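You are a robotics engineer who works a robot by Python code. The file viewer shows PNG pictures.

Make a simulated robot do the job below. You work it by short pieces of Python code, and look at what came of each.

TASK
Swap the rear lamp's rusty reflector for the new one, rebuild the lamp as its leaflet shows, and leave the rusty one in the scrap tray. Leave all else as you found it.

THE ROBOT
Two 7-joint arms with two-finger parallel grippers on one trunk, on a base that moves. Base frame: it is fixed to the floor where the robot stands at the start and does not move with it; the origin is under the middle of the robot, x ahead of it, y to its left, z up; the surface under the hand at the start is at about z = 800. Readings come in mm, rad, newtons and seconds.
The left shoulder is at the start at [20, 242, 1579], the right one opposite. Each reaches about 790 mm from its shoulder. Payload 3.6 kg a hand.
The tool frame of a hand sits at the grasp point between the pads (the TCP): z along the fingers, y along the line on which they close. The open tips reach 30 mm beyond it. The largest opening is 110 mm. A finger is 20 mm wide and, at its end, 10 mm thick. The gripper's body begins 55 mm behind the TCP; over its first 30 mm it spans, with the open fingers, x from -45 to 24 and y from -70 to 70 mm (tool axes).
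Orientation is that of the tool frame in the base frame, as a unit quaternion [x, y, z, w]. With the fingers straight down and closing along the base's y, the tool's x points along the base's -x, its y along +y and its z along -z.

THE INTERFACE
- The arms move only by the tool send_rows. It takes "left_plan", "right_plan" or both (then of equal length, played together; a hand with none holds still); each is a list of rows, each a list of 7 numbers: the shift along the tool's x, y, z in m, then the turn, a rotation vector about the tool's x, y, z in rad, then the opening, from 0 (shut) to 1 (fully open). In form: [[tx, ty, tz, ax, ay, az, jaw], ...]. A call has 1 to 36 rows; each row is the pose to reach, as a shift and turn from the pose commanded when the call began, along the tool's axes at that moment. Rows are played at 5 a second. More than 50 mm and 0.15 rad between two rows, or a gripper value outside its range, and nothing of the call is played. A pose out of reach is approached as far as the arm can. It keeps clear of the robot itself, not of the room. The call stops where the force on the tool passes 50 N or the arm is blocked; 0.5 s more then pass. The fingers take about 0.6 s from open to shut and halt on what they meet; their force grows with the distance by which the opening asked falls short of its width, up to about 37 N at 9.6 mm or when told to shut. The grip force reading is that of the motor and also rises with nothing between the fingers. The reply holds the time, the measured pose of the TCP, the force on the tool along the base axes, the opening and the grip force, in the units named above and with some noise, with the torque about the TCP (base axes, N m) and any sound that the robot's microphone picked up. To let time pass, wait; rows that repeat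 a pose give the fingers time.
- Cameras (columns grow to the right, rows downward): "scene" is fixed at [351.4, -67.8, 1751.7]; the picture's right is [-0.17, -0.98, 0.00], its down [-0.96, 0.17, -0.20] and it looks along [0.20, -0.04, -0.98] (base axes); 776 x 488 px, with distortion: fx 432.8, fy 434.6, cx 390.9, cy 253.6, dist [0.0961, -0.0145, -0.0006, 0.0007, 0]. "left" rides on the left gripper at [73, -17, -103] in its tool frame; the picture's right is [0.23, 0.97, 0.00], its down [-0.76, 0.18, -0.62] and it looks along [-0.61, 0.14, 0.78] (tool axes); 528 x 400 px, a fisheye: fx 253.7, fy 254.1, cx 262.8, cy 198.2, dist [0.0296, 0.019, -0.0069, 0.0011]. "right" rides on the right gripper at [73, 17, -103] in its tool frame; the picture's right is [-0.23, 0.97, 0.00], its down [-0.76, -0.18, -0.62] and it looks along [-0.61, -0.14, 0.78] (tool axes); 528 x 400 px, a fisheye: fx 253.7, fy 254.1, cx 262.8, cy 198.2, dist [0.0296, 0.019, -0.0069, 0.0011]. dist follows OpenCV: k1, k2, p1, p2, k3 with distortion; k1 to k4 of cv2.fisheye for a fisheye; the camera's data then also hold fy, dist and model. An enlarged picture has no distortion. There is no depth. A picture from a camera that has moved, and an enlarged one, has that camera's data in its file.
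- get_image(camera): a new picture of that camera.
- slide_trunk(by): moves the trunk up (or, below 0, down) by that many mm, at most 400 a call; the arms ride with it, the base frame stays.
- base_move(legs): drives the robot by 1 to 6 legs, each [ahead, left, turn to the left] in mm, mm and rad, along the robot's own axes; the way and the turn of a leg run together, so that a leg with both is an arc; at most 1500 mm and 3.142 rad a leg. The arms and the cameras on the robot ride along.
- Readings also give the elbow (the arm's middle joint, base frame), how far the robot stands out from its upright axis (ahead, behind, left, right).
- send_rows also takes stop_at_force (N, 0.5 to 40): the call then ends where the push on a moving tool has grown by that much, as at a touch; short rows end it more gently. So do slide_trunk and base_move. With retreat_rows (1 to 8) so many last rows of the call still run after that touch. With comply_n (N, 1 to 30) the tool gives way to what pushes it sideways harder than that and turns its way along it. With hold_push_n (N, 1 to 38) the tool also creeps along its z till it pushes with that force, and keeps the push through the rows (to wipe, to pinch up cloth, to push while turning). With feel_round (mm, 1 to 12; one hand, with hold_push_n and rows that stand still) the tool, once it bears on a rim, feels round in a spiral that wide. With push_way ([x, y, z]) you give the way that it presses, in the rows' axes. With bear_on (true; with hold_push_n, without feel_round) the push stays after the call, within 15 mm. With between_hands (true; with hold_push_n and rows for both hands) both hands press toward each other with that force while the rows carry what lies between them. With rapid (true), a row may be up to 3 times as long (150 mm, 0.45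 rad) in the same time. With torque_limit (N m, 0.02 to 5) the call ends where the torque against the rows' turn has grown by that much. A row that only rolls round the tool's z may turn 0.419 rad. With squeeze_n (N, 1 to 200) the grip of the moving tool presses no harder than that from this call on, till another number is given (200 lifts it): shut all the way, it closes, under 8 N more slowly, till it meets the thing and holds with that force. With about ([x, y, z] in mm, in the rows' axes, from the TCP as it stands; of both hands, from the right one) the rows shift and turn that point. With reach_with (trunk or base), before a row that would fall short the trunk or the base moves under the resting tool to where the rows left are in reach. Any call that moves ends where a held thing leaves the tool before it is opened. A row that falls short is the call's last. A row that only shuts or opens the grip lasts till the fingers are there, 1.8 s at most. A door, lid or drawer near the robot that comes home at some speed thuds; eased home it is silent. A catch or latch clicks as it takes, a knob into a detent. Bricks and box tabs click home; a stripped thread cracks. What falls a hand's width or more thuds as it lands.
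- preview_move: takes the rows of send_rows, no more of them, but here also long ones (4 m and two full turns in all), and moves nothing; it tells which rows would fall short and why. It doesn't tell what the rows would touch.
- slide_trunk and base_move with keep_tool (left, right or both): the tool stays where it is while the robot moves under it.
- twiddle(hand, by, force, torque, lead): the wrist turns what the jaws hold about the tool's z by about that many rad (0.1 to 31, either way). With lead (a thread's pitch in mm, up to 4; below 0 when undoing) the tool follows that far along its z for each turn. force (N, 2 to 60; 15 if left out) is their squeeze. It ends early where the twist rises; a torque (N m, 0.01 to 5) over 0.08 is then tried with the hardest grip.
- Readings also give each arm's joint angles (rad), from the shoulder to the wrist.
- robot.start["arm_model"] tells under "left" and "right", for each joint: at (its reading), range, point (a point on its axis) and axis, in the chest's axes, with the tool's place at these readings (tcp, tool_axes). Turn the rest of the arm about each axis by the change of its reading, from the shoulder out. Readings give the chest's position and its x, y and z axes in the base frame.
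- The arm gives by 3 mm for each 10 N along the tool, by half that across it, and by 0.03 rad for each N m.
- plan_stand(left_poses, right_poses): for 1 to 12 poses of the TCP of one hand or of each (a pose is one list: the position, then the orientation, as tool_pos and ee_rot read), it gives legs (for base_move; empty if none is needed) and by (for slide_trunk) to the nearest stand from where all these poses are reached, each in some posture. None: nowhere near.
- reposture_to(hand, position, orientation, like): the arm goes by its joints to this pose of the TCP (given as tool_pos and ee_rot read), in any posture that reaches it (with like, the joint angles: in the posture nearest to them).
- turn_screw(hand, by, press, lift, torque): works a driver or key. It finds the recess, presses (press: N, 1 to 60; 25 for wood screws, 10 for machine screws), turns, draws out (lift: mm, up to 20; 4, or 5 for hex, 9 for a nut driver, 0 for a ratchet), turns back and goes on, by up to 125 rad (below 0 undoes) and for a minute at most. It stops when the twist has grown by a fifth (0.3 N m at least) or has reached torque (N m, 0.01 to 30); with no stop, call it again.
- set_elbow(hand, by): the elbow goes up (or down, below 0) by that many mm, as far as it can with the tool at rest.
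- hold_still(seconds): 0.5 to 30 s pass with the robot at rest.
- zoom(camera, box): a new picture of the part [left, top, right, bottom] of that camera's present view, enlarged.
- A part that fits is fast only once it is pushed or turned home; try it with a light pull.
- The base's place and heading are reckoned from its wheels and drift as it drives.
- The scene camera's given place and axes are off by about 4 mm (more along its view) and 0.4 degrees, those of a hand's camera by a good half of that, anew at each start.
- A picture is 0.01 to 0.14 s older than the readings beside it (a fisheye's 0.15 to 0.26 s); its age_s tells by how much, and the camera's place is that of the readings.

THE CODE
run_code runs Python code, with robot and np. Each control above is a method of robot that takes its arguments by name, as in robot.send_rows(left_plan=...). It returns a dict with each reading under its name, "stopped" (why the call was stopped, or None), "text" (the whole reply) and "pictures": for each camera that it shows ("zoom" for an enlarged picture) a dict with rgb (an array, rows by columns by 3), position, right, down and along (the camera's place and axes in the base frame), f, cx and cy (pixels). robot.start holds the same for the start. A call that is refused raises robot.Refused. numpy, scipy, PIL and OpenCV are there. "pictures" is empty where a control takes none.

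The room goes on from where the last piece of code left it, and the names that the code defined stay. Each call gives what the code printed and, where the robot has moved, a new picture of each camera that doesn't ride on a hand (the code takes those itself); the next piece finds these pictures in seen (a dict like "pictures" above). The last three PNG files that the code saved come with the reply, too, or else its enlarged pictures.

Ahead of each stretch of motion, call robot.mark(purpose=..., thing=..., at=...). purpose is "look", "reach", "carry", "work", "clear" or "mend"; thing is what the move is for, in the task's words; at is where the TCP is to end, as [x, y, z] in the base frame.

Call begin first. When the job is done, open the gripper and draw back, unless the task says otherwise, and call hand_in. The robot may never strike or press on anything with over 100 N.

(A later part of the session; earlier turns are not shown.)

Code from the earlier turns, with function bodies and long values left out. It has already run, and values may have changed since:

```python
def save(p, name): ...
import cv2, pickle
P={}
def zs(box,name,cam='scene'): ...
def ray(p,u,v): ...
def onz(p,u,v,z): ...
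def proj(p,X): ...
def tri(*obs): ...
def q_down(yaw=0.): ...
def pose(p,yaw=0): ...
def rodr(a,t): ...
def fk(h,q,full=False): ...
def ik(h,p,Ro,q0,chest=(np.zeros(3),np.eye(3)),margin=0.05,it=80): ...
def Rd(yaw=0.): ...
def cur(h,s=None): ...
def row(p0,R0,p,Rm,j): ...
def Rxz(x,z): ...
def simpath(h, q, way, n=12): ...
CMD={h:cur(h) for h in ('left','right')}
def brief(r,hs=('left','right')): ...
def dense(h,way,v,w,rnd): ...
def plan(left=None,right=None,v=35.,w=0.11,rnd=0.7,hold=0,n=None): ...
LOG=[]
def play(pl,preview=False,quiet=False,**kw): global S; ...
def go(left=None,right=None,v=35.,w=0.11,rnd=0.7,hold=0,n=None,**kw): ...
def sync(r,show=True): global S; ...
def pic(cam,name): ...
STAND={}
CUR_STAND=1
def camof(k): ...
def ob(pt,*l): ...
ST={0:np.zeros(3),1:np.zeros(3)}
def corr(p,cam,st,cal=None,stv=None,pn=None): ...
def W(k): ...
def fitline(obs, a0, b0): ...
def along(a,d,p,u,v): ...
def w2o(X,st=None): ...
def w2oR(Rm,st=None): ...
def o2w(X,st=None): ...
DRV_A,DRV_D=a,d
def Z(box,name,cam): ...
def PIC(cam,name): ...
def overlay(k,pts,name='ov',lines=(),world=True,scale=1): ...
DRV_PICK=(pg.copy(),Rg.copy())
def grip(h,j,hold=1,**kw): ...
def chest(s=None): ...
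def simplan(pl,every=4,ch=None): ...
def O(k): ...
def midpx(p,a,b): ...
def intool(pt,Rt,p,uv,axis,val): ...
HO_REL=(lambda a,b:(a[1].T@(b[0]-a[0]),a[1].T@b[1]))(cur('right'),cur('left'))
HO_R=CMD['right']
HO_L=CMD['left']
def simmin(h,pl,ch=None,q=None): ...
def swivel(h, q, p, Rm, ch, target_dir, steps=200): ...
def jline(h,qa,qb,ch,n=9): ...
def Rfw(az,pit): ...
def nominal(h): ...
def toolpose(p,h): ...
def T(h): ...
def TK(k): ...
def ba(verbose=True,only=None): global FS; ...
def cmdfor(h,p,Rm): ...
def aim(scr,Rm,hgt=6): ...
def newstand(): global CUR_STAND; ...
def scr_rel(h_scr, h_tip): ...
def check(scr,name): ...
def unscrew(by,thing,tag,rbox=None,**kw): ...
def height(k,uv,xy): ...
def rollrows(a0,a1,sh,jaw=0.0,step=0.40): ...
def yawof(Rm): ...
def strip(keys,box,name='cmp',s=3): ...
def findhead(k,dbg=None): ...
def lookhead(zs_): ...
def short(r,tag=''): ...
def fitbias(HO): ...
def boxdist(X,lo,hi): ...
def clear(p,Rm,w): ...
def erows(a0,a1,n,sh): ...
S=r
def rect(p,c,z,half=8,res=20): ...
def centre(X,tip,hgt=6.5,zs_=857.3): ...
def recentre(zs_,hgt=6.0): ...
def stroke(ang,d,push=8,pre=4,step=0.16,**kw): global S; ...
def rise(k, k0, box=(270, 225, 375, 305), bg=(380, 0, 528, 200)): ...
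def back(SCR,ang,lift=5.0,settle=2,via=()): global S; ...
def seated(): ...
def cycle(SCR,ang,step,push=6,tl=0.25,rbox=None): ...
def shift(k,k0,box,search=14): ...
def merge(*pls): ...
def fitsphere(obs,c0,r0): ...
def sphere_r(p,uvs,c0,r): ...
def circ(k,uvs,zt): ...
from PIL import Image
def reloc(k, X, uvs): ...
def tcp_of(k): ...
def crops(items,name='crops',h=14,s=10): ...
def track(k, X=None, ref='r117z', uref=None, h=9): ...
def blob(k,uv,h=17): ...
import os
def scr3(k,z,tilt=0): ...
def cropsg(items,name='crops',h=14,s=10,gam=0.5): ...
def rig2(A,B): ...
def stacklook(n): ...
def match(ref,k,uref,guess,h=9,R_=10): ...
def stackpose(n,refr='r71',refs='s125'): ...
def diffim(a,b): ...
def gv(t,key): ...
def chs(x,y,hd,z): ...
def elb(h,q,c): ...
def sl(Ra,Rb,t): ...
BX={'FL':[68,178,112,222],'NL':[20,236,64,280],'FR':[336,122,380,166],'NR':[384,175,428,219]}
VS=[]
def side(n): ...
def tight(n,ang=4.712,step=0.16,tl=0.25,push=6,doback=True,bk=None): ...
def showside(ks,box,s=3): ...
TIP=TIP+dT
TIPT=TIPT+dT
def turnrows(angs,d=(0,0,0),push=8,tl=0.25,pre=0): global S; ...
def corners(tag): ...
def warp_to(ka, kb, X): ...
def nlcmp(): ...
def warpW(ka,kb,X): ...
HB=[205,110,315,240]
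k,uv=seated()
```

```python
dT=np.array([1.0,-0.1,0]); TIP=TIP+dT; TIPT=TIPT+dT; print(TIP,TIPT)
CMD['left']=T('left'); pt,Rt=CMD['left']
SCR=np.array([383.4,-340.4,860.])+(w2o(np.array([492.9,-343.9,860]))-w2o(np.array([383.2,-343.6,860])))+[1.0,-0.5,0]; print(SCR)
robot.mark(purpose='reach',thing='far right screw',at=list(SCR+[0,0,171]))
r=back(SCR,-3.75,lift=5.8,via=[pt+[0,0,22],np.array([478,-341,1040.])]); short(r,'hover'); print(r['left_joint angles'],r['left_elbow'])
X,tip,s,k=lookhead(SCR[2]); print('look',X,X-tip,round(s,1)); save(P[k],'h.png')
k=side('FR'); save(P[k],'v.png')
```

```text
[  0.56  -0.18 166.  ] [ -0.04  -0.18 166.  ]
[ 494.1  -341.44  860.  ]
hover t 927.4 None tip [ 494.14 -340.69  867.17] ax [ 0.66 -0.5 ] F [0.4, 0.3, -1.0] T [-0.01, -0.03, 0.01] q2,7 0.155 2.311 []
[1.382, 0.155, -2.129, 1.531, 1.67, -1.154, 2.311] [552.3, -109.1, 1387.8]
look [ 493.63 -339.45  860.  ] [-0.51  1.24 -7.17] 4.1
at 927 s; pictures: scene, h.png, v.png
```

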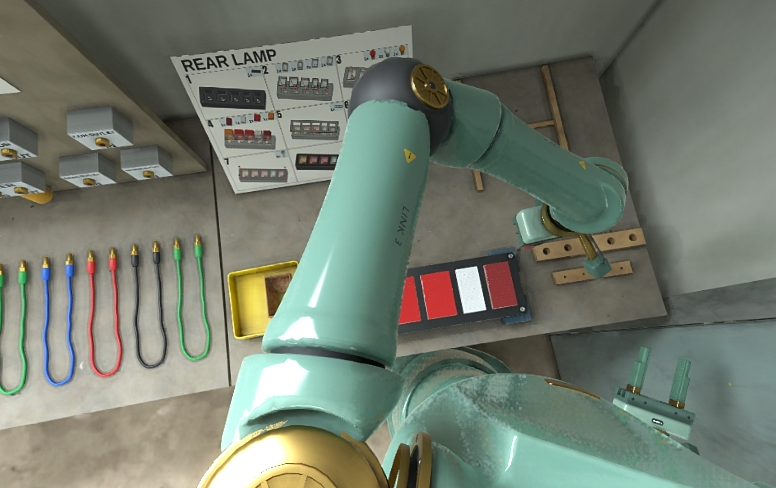

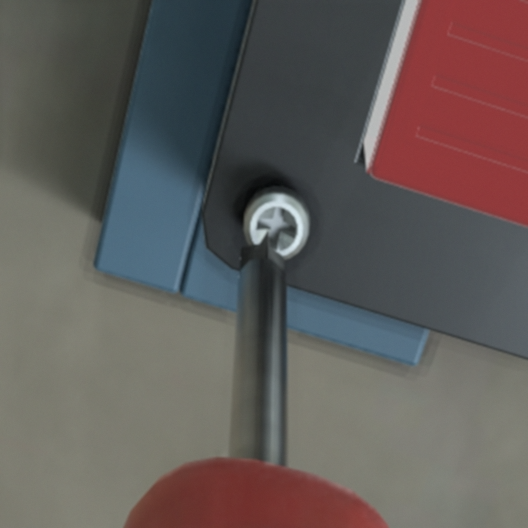

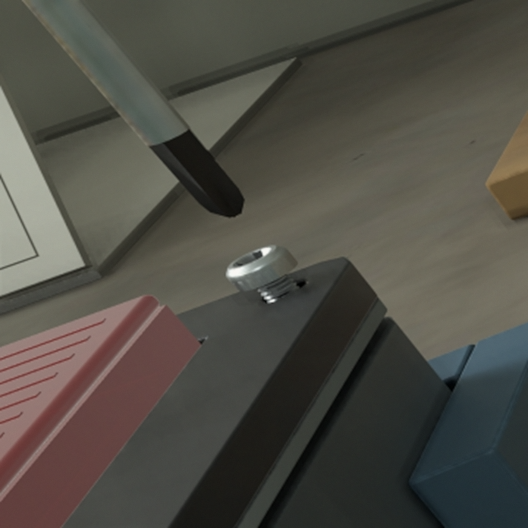

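```python
robot.mark(purpose='work',thing='far right screw',at=list(SCR+[0,0,160]))
r=stroke(4.712,X-tip,step=0.16,pre=4,push=6,torque_limit=0.25); k,uv=seated(); print(uv); save(P[k],'h.png'); side('FR')
SCR=np.array([494.4,-340.6,859.5])
for z in (859.5,859.0):
    if not r or r['stopped']: break
    SCR[2]=z; r=tight('FR')
print(S['left_joint angles'],S['left_elbow'])
showside(VS[-4:],[200,200,400,360],s=2.0)
```

```text
turn t 934.6 None tip [ 493.81 -341.41  855.67] ax [-0.15 -0.09] F [0.4, 0.3, 6.6] T [0.08, -0.02, 0.0] q2,7 0.206 -2.41 []
(263, 247)
look [ 492.61 -341.03  859.5 ] [-0.94  1.04 -3.62] 4.0
turn t 945.2 None tip [ 493.9  -340.69  856.01] ax [-0.31 -0.65] F [-0.4, 0.6, 6.2] T [-0.06, -0.04, 0.01] q2,7 0.22 -2.416 []
   head at (263, 246)
look [ 492.28 -340.1   859.  ] [-1.47  1.02 -2.71] 3.9
turn t 955.9 None tip [ 492.66 -339.99  855.45] ax [ 0.46 -0.64] F [0.5, -0.1, 6.8] T [0.02, -0.14, -0.01] q2,7 0.225 -2.402 []
   head at (263, 246)
[1.213, 0.225, -1.927, 1.515, 1.567, -1.333, -2.402] [543.1, -82.6, 1342.6]
at 956 s; pictures: scene, h.png, v.png
```

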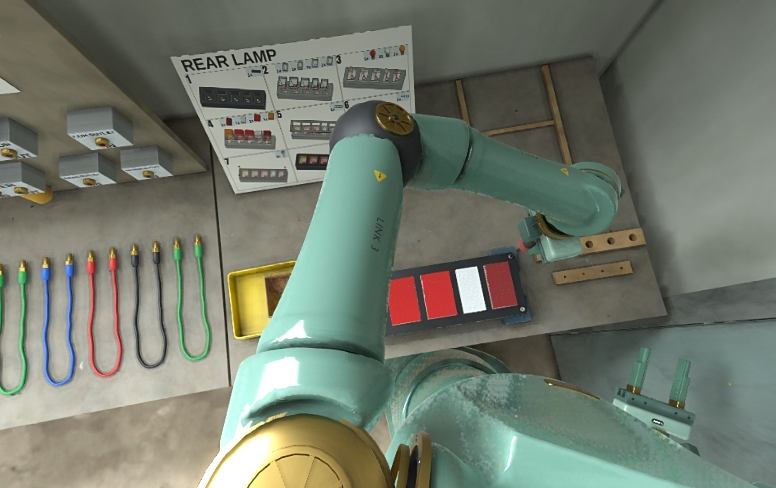

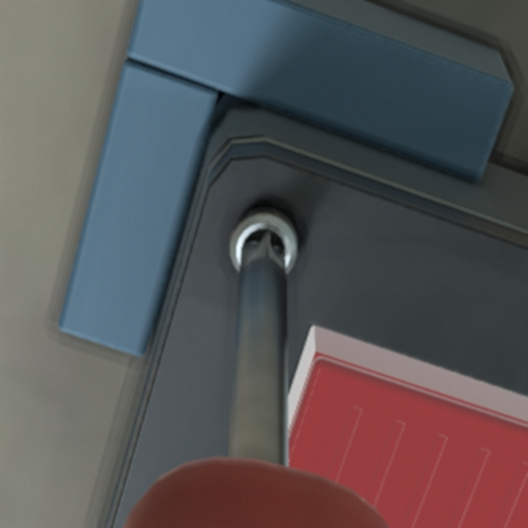

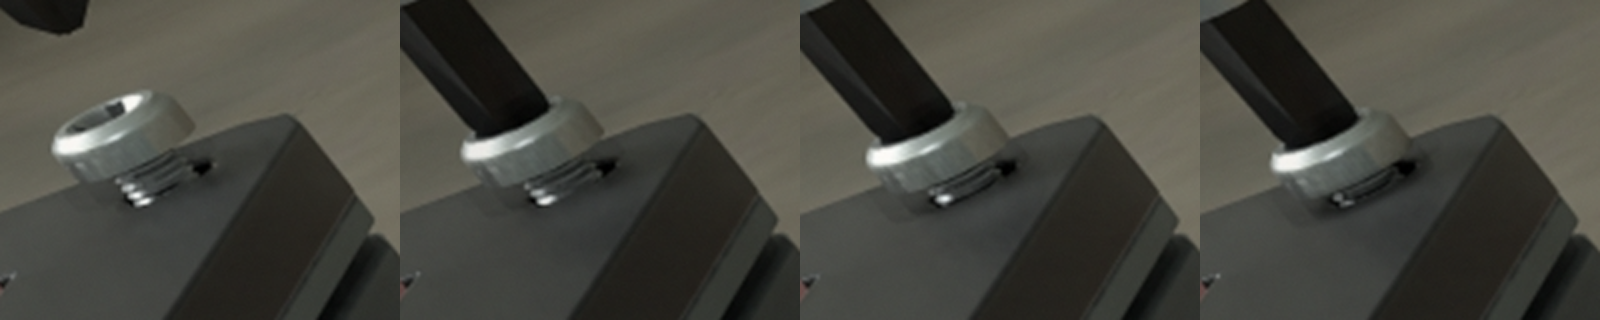

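```python
SCR=np.array([493.6,-339.8,858.5])
for z,pu in ((858.5,6),(858.0,6),(857.6,10)):
    SCR[2]=z+0.5; r=tight('FR',push=pu,tl=0.3)
    if not r or r['stopped']: break
showside(VS[-4:],[200,200,400,360],s=2.0)
```

```text
look [ 493.02 -339.57  859.  ] [-1.74  0.11 -2.66] 4.1
turn t 966.5 None tip [ 492.85 -340.38  853.43] ax [ 0.62 -0.48] F [0.3, 1.4, 4.5] T [0.04, -0.16, -0.02] q2,7 0.223 -2.402 []
   head at (263, 246)
look [ 491.95 -341.85  858.5 ] [-2.31  0.21 -4.1 ] 4.2
turn t 977.0 None tip [ 493.41 -340.13  853.08] ax [ 0.71 -0.1 ] F [1.2, 1.3, 6.8] T [0.08, -0.13, 0.02] q2,7 0.225 -2.396 []
   head at (263, 244)
look [ 494.08 -340.42  858.1 ] [-2.05  0.71 -2.68] 4.0
turn t 987.7 None tip [ 493.3  -340.07  854.56] ax [-0.12 -0.38] F [-0.3, 0.8, 10.6] T [0.08, 0.01, 0.07] q2,7 0.23 -2.412 []
   head at (264, 245)
at 988 s; pictures: scene, h.png, v.png
```

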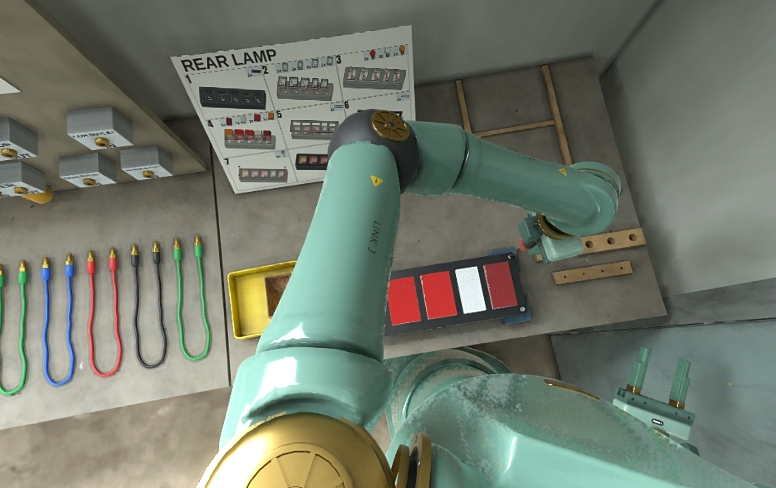

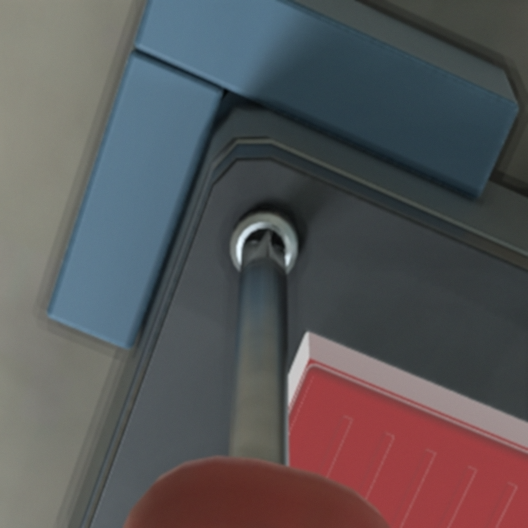

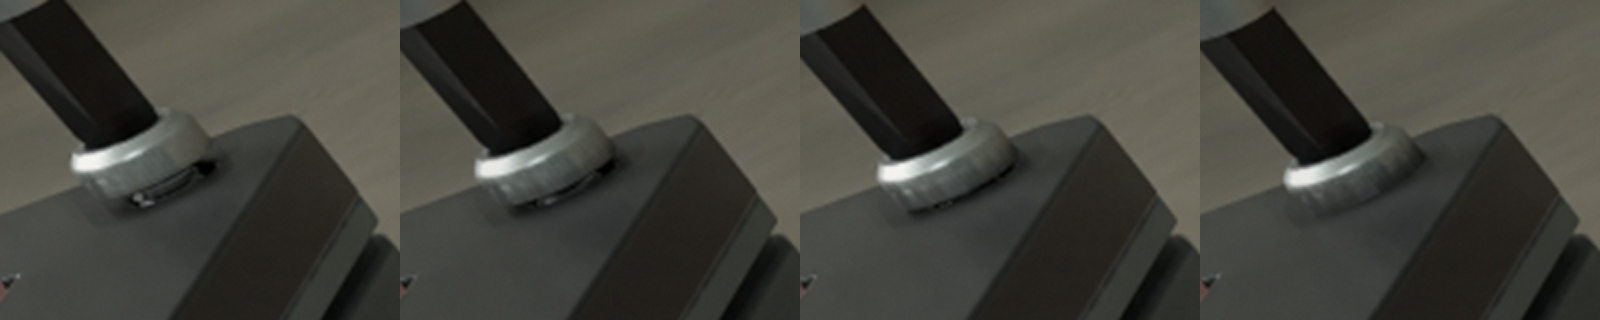

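```python
SCR=np.array([492.3,-339.4,857.6])
r=back(SCR,-4.712,lift=6.3); assert not r['stopped']
X,tip,s,k=lookhead(SCR[2]); print('look',X,X-tip,round(s,1)); assert np.linalg.norm((X-tip)[:2])<3 and s>2.3
r=turnrows(np.cumsum([0.09]*32),X-tip,pre=4,push=14,tl=0.42)
k,uv=seated(); print(uv); save(P[k],'h.png'); side('FR'); showside(VS[-4:],[200,200,400,360],s=2.0)
```

```text
look [ 492.19 -341.39  857.6 ] [-0.45  0.04 -3.38] 4.1
turn t 1000.8 stopped in row 25 (left hand): the torque grew by the amount asked; the commanded pose is now the measured one tip [ 494.27 -342.34  852.57] ax [ 0.44 -0.58] F [0.0, 0.3, 0.1] T [0.04, 0.05, 0.03] q2,7 0.227 0.55 ['stopped in row 25 (left hand): the torque grew by the amount asked; the commanded pose is now the measured one']
   turned 1.755 w 31.4
(265, 242)
at 1001 s; pictures: scene, h.png, v.png
```

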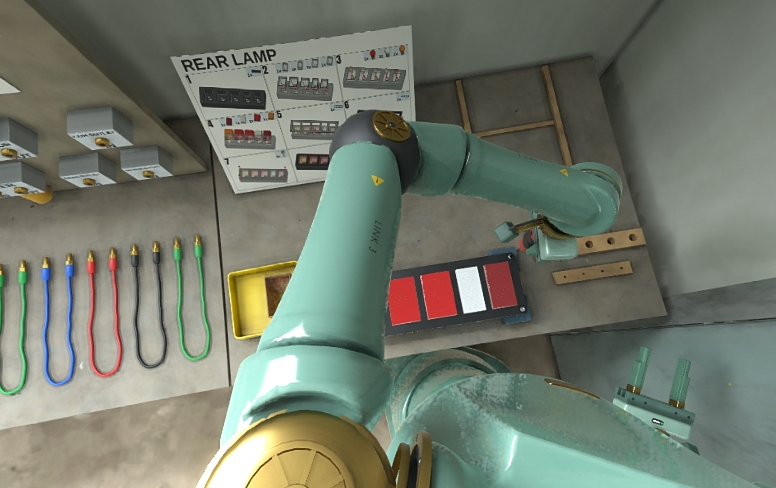

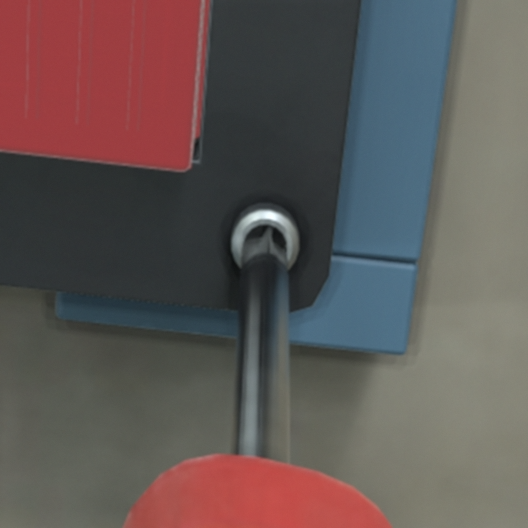

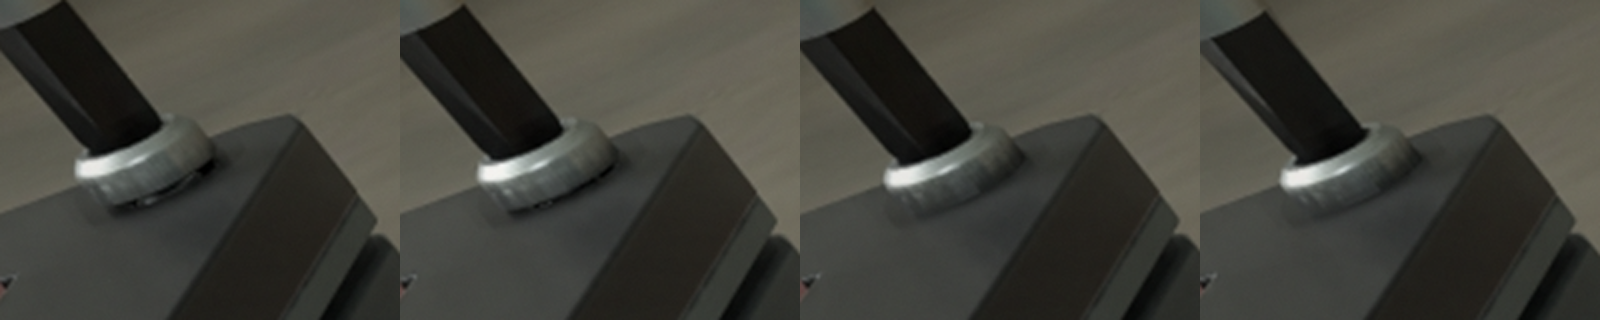

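```python
dT=np.array([0.6,0.1,0]); TIP=TIP+dT; TIPT=TIPT+dT
CMD['left']=T('left'); pt,Rt=CMD['left']
robot.mark(purpose='reach',thing='far left screw',at=[496,6,1029])
r=go(left=[(pt+[0,0,32],Rd(yawof(Rt)),0,1)],v=20,quiet=True); short(r,'up')
b=np.array(S['robot x, y, heading'])
r=robot.base_move(legs=[[0.,0.,float(-b[2])]]); sync(r); newstand()
CMD['left']=T('left'); pt,Rt=CMD['left']; print('tip',pt+Rt@TIP, np.degrees(yawof(Rt)))
PIC('right','r137'); PIC('left','l137')
print(proj(W('r137'),[[494.5,1.3,857],[384.5,2,857],[492.9,-343.9,857],[383.2,-343.6,857]]))
print(proj(W('l137'),[[494.5,1.3,857],[384.5,2,857],[492.9,-343.9,857],[383.2,-343.6,857]]))
```

```text
up t 1001.8 None tip [ 492.42 -339.44  885.57] ax [-0.12  0.17] F [0.3, -0.1, 0.0] T [0.0, 0.0, 0.01] q2,7 0.25 0.597 []
t 1003.6 stopped: None
  left [ 515.  -181.8 1052.3] dp [0. 0. 0.] dr(mrad) [0. 0. 0.] F [-0.7, -0.8, -0.6] T [0.01, 0.0, 0.01] w 31.4 gf 35.7
     q [ 1.23  0.25 -1.86  1.57  1.63 -1.44  0.59] elbow [454.2, 79.3, 1353.5]
  right [ 368.4 -473.4  901.7] dp [0. 0. 0.] dr(mrad) [0. 0. 0.] F [0.2, 0.4, -0.5] T [-0.01, -0.01, 0.02] w 55.0 gf 0.0
     q [ 0.17  0.3  -2.02  0.65 -0.33 -2.28  0.54] elbow [201.0, -523.1, 1161.9]
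  base [141.7, -211.8, -0.0] out [435.0, 302.0, 358.0, 383.0] chest [145.1, -212.2, 1464.7] [0.9999, -0.0033, -0.0102]
  >> stops so far: 1
stand 5 [-2.23 -5.7   2.18]
tip [ 514.4  -180.59  884.85] -72.10487776200262
[[  9.37 230.53]
 [-31.08 272.31]
 [157.52 189.93]
 [114.73 256.2 ]]
[[ 338.5   -55.68]
 [ 246.13 -108.87]
 [ 193.73  178.66]
 [ 125.83  147.03]]
at 1004 s; pictures: scene, r137.png, l137.png
```

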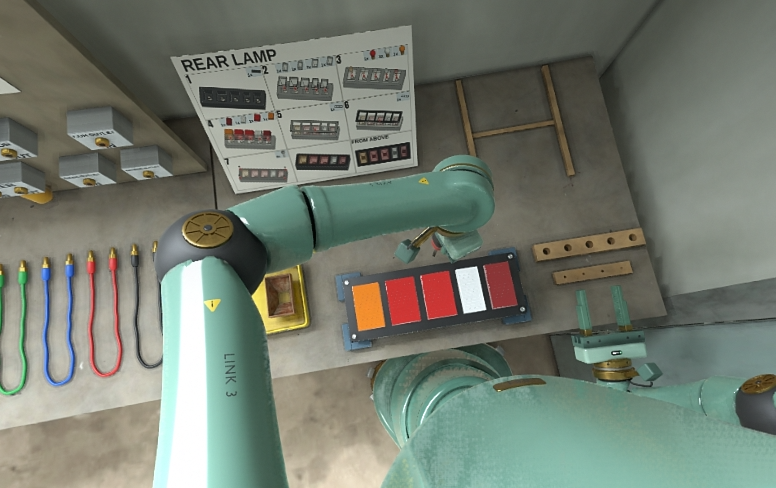

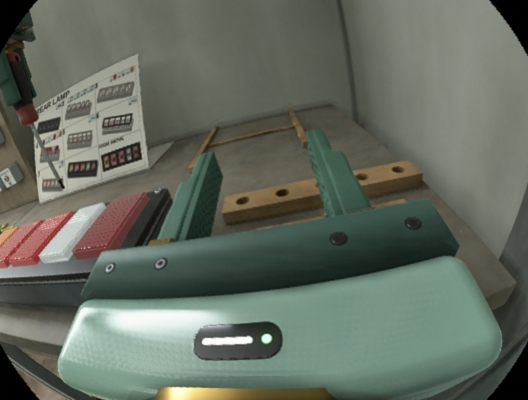

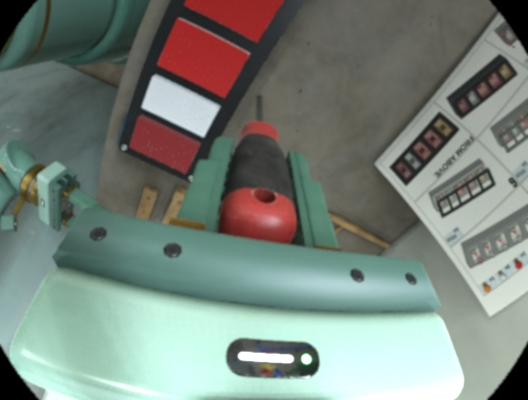

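```python
Z([105,125,205,195],'l138','left')
Z([130,165,190,225],'r138','right')
print(proj(W('l138'),[[492.9,-343.9,857],[383.2,-343.6,857]]))
pt,Rt=CMD['left']; y0=yawof(Rt)
FLo=w2o(np.array([494.5,1.3,857.]))
for dy in (1.2,1.6):
    Re=Rd(y0+dy); pe=FLo+[0,0,7]-Re@TIPT
    pl=plan(left=[(np.array([498,-15,1048.]),Re,0,1),(pe,Re,0,0.6)],v=30,w=0.13)
    print(simmin('left',pl['left']))
```

```text
[[477.14 366.06]
 [133.39 210.79]]
(np.float64(81.0), array([ 385.,  230., 1366.]), array([ 1.19,  0.78, -1.9 ,  1.83,  1.46, -1.28,  1.51]), np.float64(0.0))
(np.float64(81.0), array([ 385.,  230., 1366.]), array([ 1.19,  0.79, -1.9 ,  1.83,  1.46, -1.28,  1.91]), np.float64(0.0))
at 1004 s; pictures: l138.png, r138.png
```

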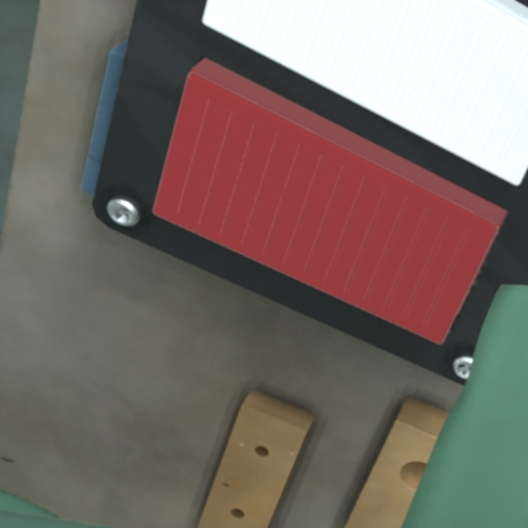

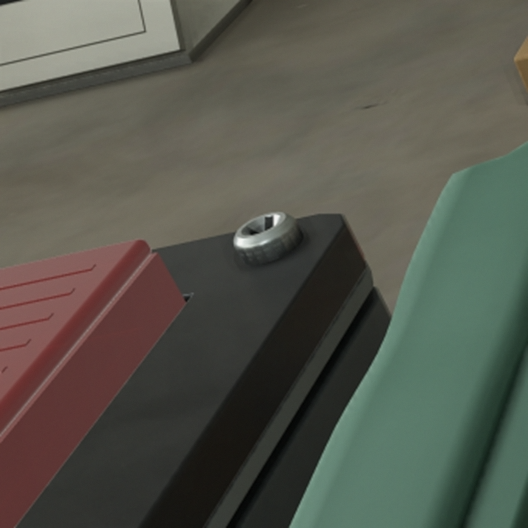

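```python
e=np.mean([w2o(np.array([383.2,-343.6,857]))-onz(O('l138'),121.5,211.5,857),w2o(np.array([492.9,-343.9,857]))-onz(O('l138'),466,367.5,857)],0); print(e)
ST[CUR_STAND][:2]+=e[:2]; print(ST[CUR_STAND])
SCR=w2o(np.array([494.5,1.3,857.3])); print(SCR)
r=back(SCR,-1.6,lift=6.5,via=[np.r_[SCR[:2]+[2,-18],1048.]]); short(r,'hover'); print(r['left_joint angles'],r['left_elbow'])
X,tip,s,k=lookhead(SCR[2]); print('look',X,X-tip,round(s,1)); save(P[k],'h.png')
```

```text
[3.03 2.26 0.  ]
[ 0.8  -3.44  2.18]
[494.17   3.97 857.3 ]
hover t 1006.7 None tip [493.28   4.8  863.89] ax [-0.12  0.17] F [-0.1, 0.4, -0.2] T [0.06, 0.02, 0.02] q2,7 0.794 1.911 []
[1.159, 0.794, -1.852, 1.84, 1.459, -1.321, 1.911] [381.2, 232.2, 1358.2]
look [493.01   3.37 857.3 ] [-0.28 -1.42 -6.59] 3.4
at 1007 s; pictures: scene, h.png
```

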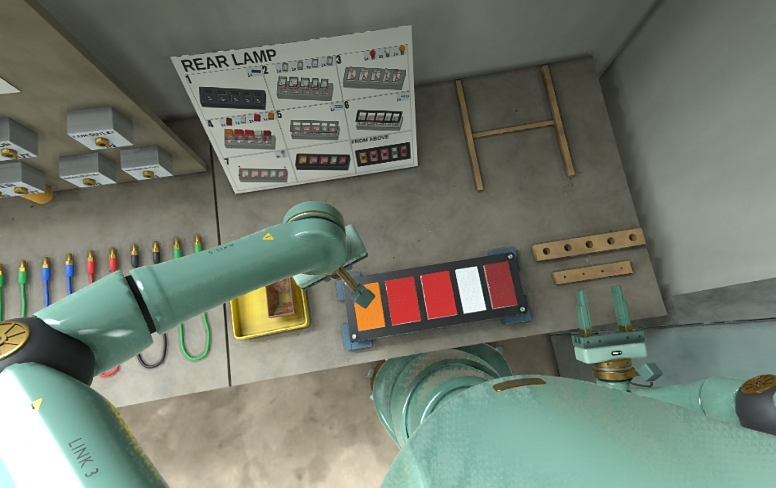

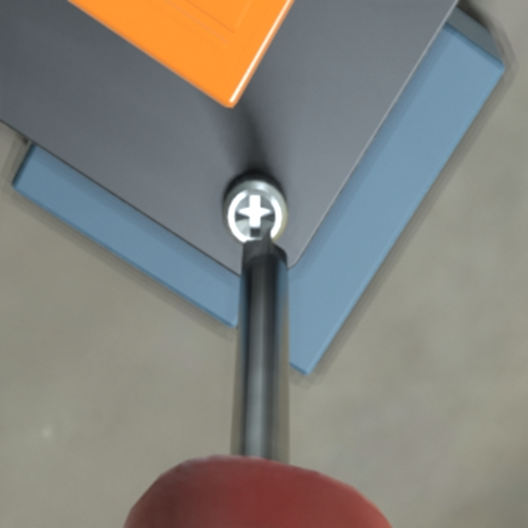

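```python
robot.mark(purpose='work',thing='far left screw',at=list(SCR+[0,0,162]))
r=turnrows(np.cumsum([0.095]*31),X-tip,pre=5,push=13,tl=0.42)
k,uv=seated(); print(uv); save(P[k],'h.png')
Z([0,205,50,255],'r139','right')
```

```text
turn t 1015.3 stopped in row 36 (left hand): the torque grew by the amount asked; the commanded pose is now the measured one tip [494.56   3.38 852.76] ax [ 0.35 -0.38] F [-0.1, 0.5, 0.7] T [0.0, 0.0, 0.02] q2,7 0.764 -0.899 ['stopped in row 36 (left hand): the torque grew by the amount asked; the commanded pose is now the measured one']
   turned 2.811 w 31.4
(265, 242)
at 1015 s; pictures: scene, h.png, r139.png
```

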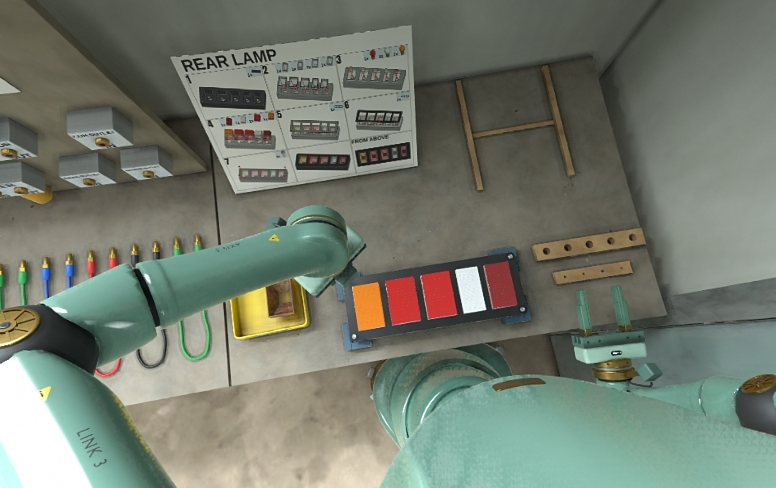

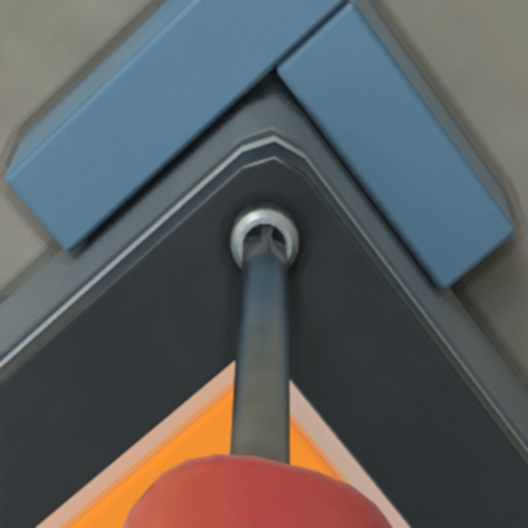

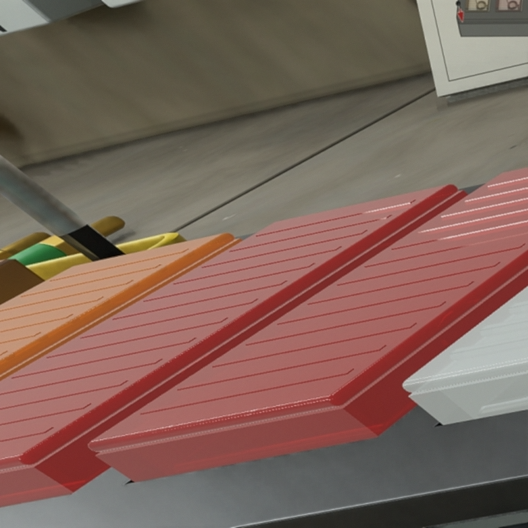

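```python
CMD['left']=T('left'); pt,Rt=CMD['left']; y0=yawof(Rt)
SCR=np.array([493.8,3.4,858.])+(w2o(np.array([384.5,1.8,858]))-w2o(np.array([494.5,1.3,858]))); print(SCR)
Re=Rd(y0+3.0); pe=SCR+[0,0,6]-Re@TIPT
pl=plan(left=[(pt+[0,0,22],Rd(y0+0.2),0,1),(np.array([400,4,1040.]),Rd(y0+2.8),0,1),(pe,Re,0,0.6)],v=30,w=0.13)
res=simmin('left',pl['left']); print(res)
ang=3.0+(2.4-res[2][6]); print(ang)
robot.mark(purpose='reach',thing='near left screw',at=list(SCR+[0,0,171]))
r=back(SCR,-ang,lift=6,via=[pt+[0,0,22],np.array([400,4,1040.])]); short(r,'hover'); print(r['left_joint angles'],r['left_elbow'])
X,tip,s,k=lookhead(SCR[2]); print('look',X,X-tip,round(s,1)); save(P[k],'h.png')
```

```text
[383.8    4.14 858.  ]
(np.float64(226.0), array([ 332.,  263., 1338.]), array([ 0.96,  0.93, -1.83,  2.18,  1.2 , -1.45,  2.39]), np.float64(0.0))
3.0120470765570335
hover t 1019.1 None tip [386.23   3.43 863.23] ax [-0.16 -0.16] F [0.4, 0.0, -0.7] T [-0.04, 0.01, 0.0] q2,7 0.948 2.358 []
[0.864, 0.948, -1.705, 2.178, 1.227, -1.504, 2.358] [318.7, 268.9, 1326.2]
look [384.48   4.07 858.  ] [-1.75  0.64 -5.23] 3.6
at 1019 s; pictures: scene, h.png
```

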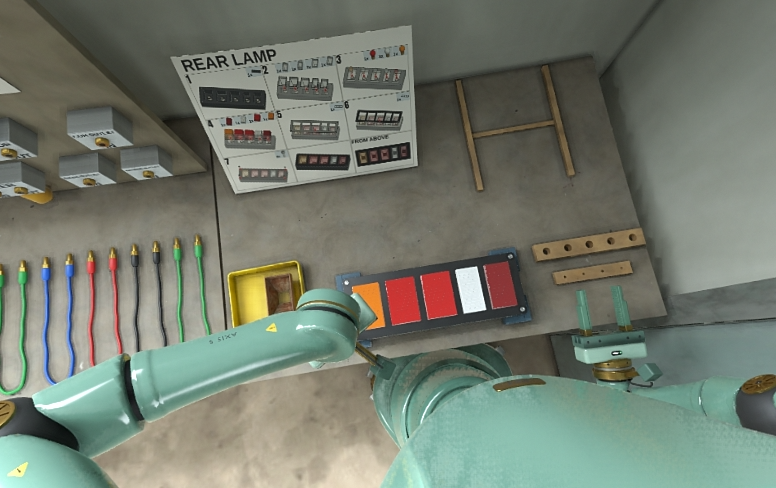

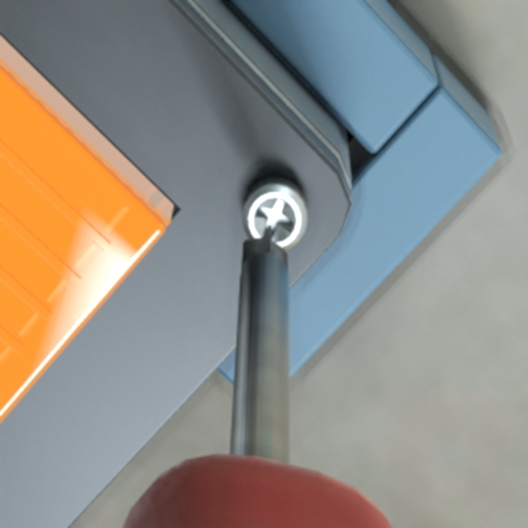

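```python
robot.mark(purpose='work',thing='near left screw',at=list(SCR+[0,0,161]))
r=stroke(4.712,X-tip,step=0.16,pre=4,push=8,torque_limit=0.3); k,uv=seated(); print(uv); save(P[k],'h.png')
if not r['stopped']:
    SCR=np.array([383.2,4.4,857.8])
    r=back(SCR,-4.712,lift=6); assert not r['stopped']
    X,tip,s,k=lookhead(SCR[2]); print('look',X,X-tip,round(s,1)); assert np.linalg.norm((X-tip)[:2])<3 and s>2.3
    r=stroke(4.712,X-tip,step=0.152,pre=4,push=13,torque_limit=0.38); k,uv=seated(); print(uv); save(P[k],'h.png')
print(S['left_joint angles'])
```

```text
turn t 1026.3 None tip [384.27   4.56 854.3 ] ax [-0.3 -0.1] F [0.9, 1.1, 7.7] T [0.12, -0.06, -0.01] q2,7 0.799 -2.192 []
(265, 241)
look [383.19   5.14 857.8 ] [-1.78 -0.3  -2.73] 3.3
turn t 1039.3 stopped in row 35 (left hand): the torque grew by the amount asked; the commanded pose is now the measured one tip [384.17   4.04 852.43] ax [0.25 0.16] F [0.6, 0.1, 1.0] T [0.01, 0.03, -0.01] q2,7 0.838 -2.101 ['stopped in row 35 (left hand): the torque grew by the amount asked; the commanded pose is now the measured one']
(266, 241)
[1.225, 0.838, -2.182, 2.159, 1.133, -1.239, -2.101]
at 1039 s; pictures: scene, h.png
```

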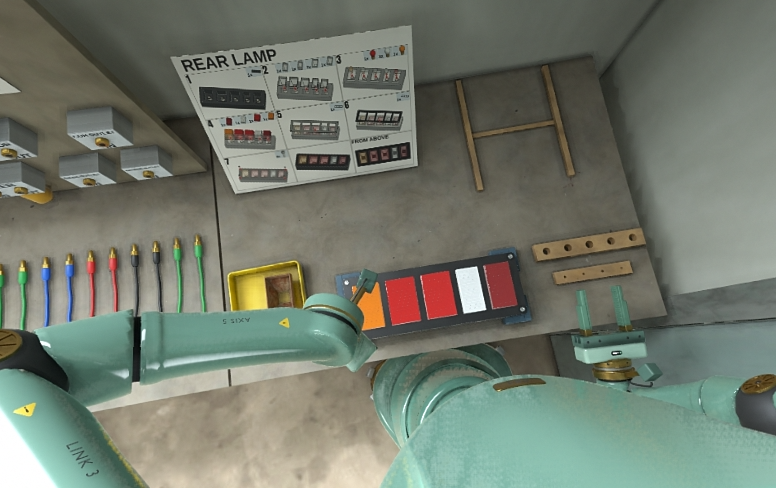

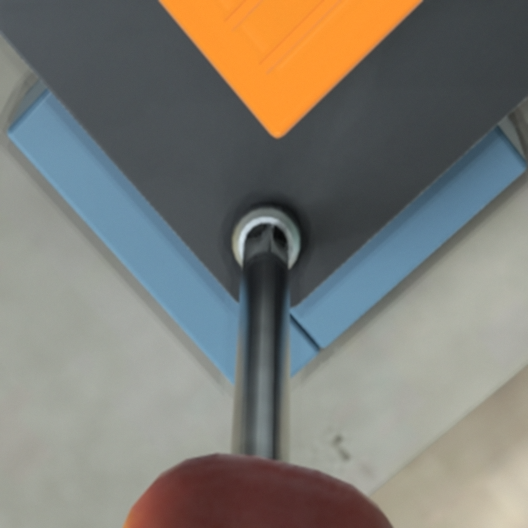

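```python
CMD['left']=T('left')
r=turnrows(np.cumsum([0.05]*13),pre=3,push=14,tl=0.43)
k,uv=seated(); print(uv); save(P[k],'h.png')
print(HO_R,HO_L,HO_REL,DRV_PICK,DRV_A,DRV_D,sep='\n')
for i in range(0,10): print(i,gv(LOG[i],'time_s'),gv(LOG[i],'left_tool_pos'),gv(LOG[i],'left_ee_rot'),gv(LOG[i],'left_gripper_width'),'|',gv(LOG[i],'right_tool_pos'),gv(LOG[i],'right_ee_rot'),gv(LOG[i],'right_gripper_width'),gv(LOG[i],'right_elbow'))
```

```text
turn t 1042.4 stopped in row 9 (left hand): the torque grew by the amount asked; the commanded pose is now the measured one tip [383.37   5.02 853.37] ax [-0.33  0.71] F [0.1, 0.0, 0.5] T [-0.02, -0.02, 0.0] q2,7 0.815 -2.316 ['stopped in row 9 (left hand): the torque grew by the amount asked; the commanded pose is now the measured one']
   turned 0.226 w 31.4
(266, 241)
(array([ 510.26, -210.32, 1000.  ]), array([[-0.15,  0.55,  0.82],
       [ 0.21, -0.79,  0.57],
       [ 0.97,  0.26,  0.  ]]))
(array([ 519.96, -185.34, 1050.91]), array([[-0.55,  0.82,  0.12],
       [ 0.79,  0.57, -0.23],
       [-0.26, -0.03, -0.97]]))
(array([52.39, -0.92, 22.4 ]), array([[ 0.  , -0.03, -1.  ],
       [-1.  , -0.01,  0.  ],
       [-0.01,  1.  , -0.03]]))
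(array([ 609.11, -336.41,  830.03]), array([[-0.02, -1.  , -0.  ],
       [-1.  ,  0.02, -0.09],
       [ 0.09, -0.  , -1.  ]]))
[ 611.35 -224.45  802.13]
[-0.02 -1.    0.09]
0 3.7 [390.3, 70.6, 1199.1] [0.381, 0.924, 0.001, -0.003] 60.6 | [457.7, -119.6, 1090.8] [-0.707, 0.708, -0.001, 0.001] 55.5 [271.4, -308.3, 1405.4]
1 6.8 [533.6, -144.1, 1199.2] [0.384, 0.924, 0.001, -0.002] 60.6 | [600.4, -334.1, 1090.6] [-0.705, 0.709, 0.0, -0.001] 55.5 [411.7, -521.1, 1403.3]
2 9.9 [532.8, -143.4, 990.5] [0.384, 0.924, 0.001, -0.002] 60.6 | [600.1, -334.8, 880.2] [-0.705, 0.709, 0.0, 0.0] 55.5 [395.4, -522.2, 1158.9]
3 11.3 [533.0, -143.6, 990.0] [0.384, 0.924, 0.001, -0.002] 60.6 | [610.1, -331.3, 831.8] [-0.7, 0.713, -0.03, -0.032] 46.3 [397.5, -465.3, 1151.6]
4 12.2 [534.4, -145.1, 989.2] [0.384, 0.924, 0.001, -0.002] 60.6 | [609.5, -333.5, 830.5] [-0.7, 0.713, -0.03, -0.032] 26.5 [398.8, -465.2, 1152.1]
5 13.9 [533.9, -145.5, 1084.3] [0.384, 0.923, 0.001, -0.003] 60.6 | [609.9, -333.9, 923.3] [-0.7, 0.713, -0.03, -0.032] 26.5 [377.6, -436.8, 1229.9]
6 19.4 [504.1, -171.7, 1134.1] [0.458, 0.88, -0.06, 0.115] 60.6 | [509.5, -210.6, 1001.1] [0.641, 0.297, 0.697, -0.121] 26.5 [360.7, -503.9, 1223.1]
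7 21.1 [520.6, -188.4, 1052.3] [0.459, 0.878, -0.073, 0.111] 49.7 | [509.7, -210.8, 1000.9] [0.642, 0.296, 0.697, -0.12] 26.5 [360.7, -503.9, 1223.1]
8 22.2 [519.9, -185.6, 1051.2] [0.457, 0.88, -0.076, 0.109] 28.8 | [509.8, -210.4, 1000.9] [0.641, 0.299, 0.696, -0.121] 26.5 [362.4, -502.6, 1222.6]
9 28.1 [493.1, -342.5, 1040.4] [0.499, 0.867, -0.002, 0.001] 28.8 | [370.6, -475.5, 901.7] [0.66, -0.011, 0.751, 0.012] 54.5 [183.2, -531.6, 1158.3]
at 1042 s; pictures: scene, h.png
```

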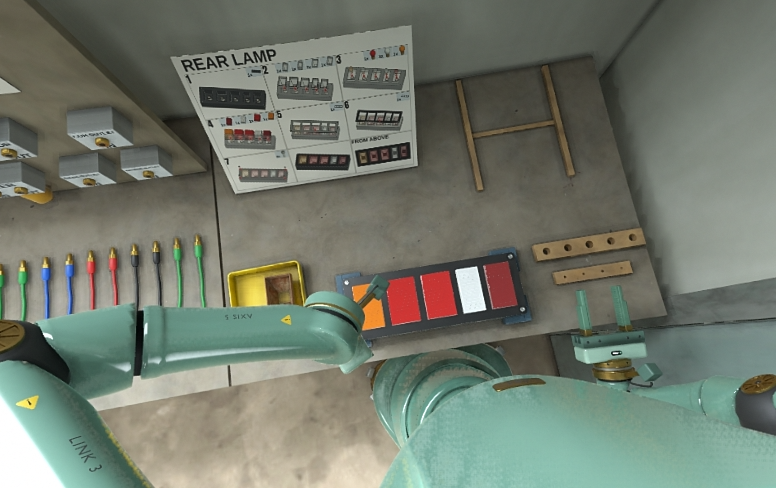

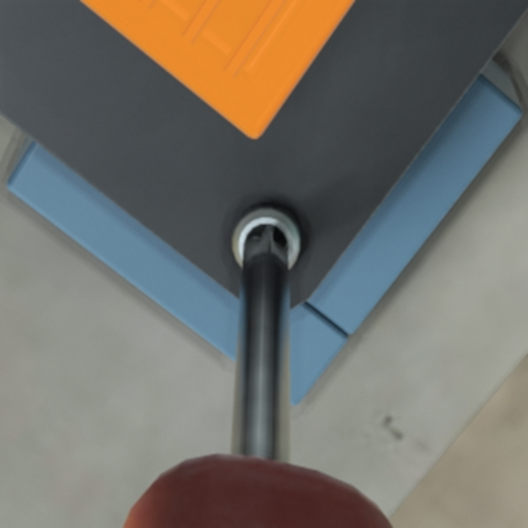

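```python
ks=list(P.keys()); print(ks[:90])
mid=DRV_A+DRV_D*165
c=[]
for k in ks[:70]:
    try:
        if STAND.get(k,0)>1: continue
        uv=proj(W(k),mid)[0]; d=np.linalg.norm(W(k)['position']-mid); sc=P[k]['f']/d
        if 0<uv[0]<P[k]['rgb'].shape[1] and 0<uv[1]<P[k]['rgb'].shape[0]: c.append((k,round(sc,1),uv.round()))
    except Exception as e: pass
print(c)
```

```text
['r1', 'r2', 'l1', 's1', 's2', 's3', 's4', 'r3', 'l2', 'r4', 'r5', 'l3', 'k1', 'k2', 'k3', 'sl', 'sh', 'st', 't1', 't2', 't3', 't4', 't5', 'scene0', 'pl0', 'pr0', 'pr1', 'pl1', 'r6', 'r7', 'l4', 'pr2', 'pl2', 'r8', 'r9', 'l5', 'l6', 's5', 'l7', 'pr3', 'r10', 'pl3', 'r11', 'l8', 'pr4', 'pr5', 'r12', 'r13', 'pl6', 'r14', 'l9', 'pl7', 'l10', 'r15', 'pl8', 'pr8', 'l11', 'r16', 'r17', 'lf1', 'rf1', 'l12', 'r18', 'l13', 'r19', 'pl9', 'pr9', 'l14', 'r20', 'l15', 'l16', 'r21', 'l16b', 'l17', 'r22', 'l23', 'r23', 'r24', 'r25', 'r26', 'r27', 'l27', 'h1', 'r28', 'r29', 'l29', 'pl30', 'pr30', 's30', 'l31']
[('s2', np.float64(2.6), array([549., 131.])), ('l2', np.float64(0.9), array([141., 202.])), ('t5', np.float64(0.4), array([193., 471.])), ('scene0', np.float64(0.4), array([514., 206.])), ('pl0', np.float64(0.4), array([ 18., 158.])), ('pr0', np.float64(0.5), array([214., 242.])), ('pl1', np.float64(0.3), array([167., 231.])), ('pr2', np.float64(0.7), array([247.,  45.])), ('pl2', np.float64(0.4), array([189., 157.])), ('r8', np.float64(1.8), array([243., 187.])), ('l5', np.float64(1.2), array([327., 468.])), ('pr3', np.float64(1.4), array([228.,  68.])), ('r10', np.float64(2.6), array([203., 214.])), ('pl3', np.float64(0.6), array([159., 222.])), ('pr4', np.float64(1.9), array([235.,  77.])), ('pr5', np.float64(1.9), array([238.,  76.])), ('r12', np.float64(3.5), array([221., 226.])), ('r13', np.float64(2.1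), array([244., 201.])), ('pl6', np.float64(0.5), array([228., 136.])), ('l9', np.float64(1.3), array([178., 244.])), ('pl7', np.float64(0.6), array([225., 153.])), ('l10', np.float64(0.9), array([210., 347.])), ('pl8', np.float64(0.7), array([298., 159.])), ('pr8', np.float64(0.6), array([218., 172.])), ('lf1', np.float64(2.6), array([413., 264.])), ('rf1', np.float64(1.8), array([126., 305.]))]
at 1042 s; pictures: none, as the robot has not moved
```

```python
Z(HB,'g2','left'); os.remove('g2.png')
def fit(k): 
    im=P[k]['rgb']; return cv2.resize(im,(528,int(528*im.shape[0]/im.shape[1])))
def pad(im): 
    o=np.zeros((528,528,3),'uint8'); o[:im.shape[0]]=im; return o
ks=['r10','r12','r13','l9','r14','g2']
Image.fromarray(np.vstack([np.hstack([pad(fit(k)) for k in ks[:3]]),np.hstack([pad(fit(k)) for k in ks[3:]])])).save('cmp.png')
ks=['r15','l10','l11','pl8','pr8','r11']
Image.fromarray(np.vstack([np.hstack([pad(fit(k)) for k in ks[:3]]),np.hstack([pad(fit(k)) for k in ks[3:]])])).save('cmp2.png')
```

```text
at 1042 s; pictures: cmp.png, cmp2.png
```

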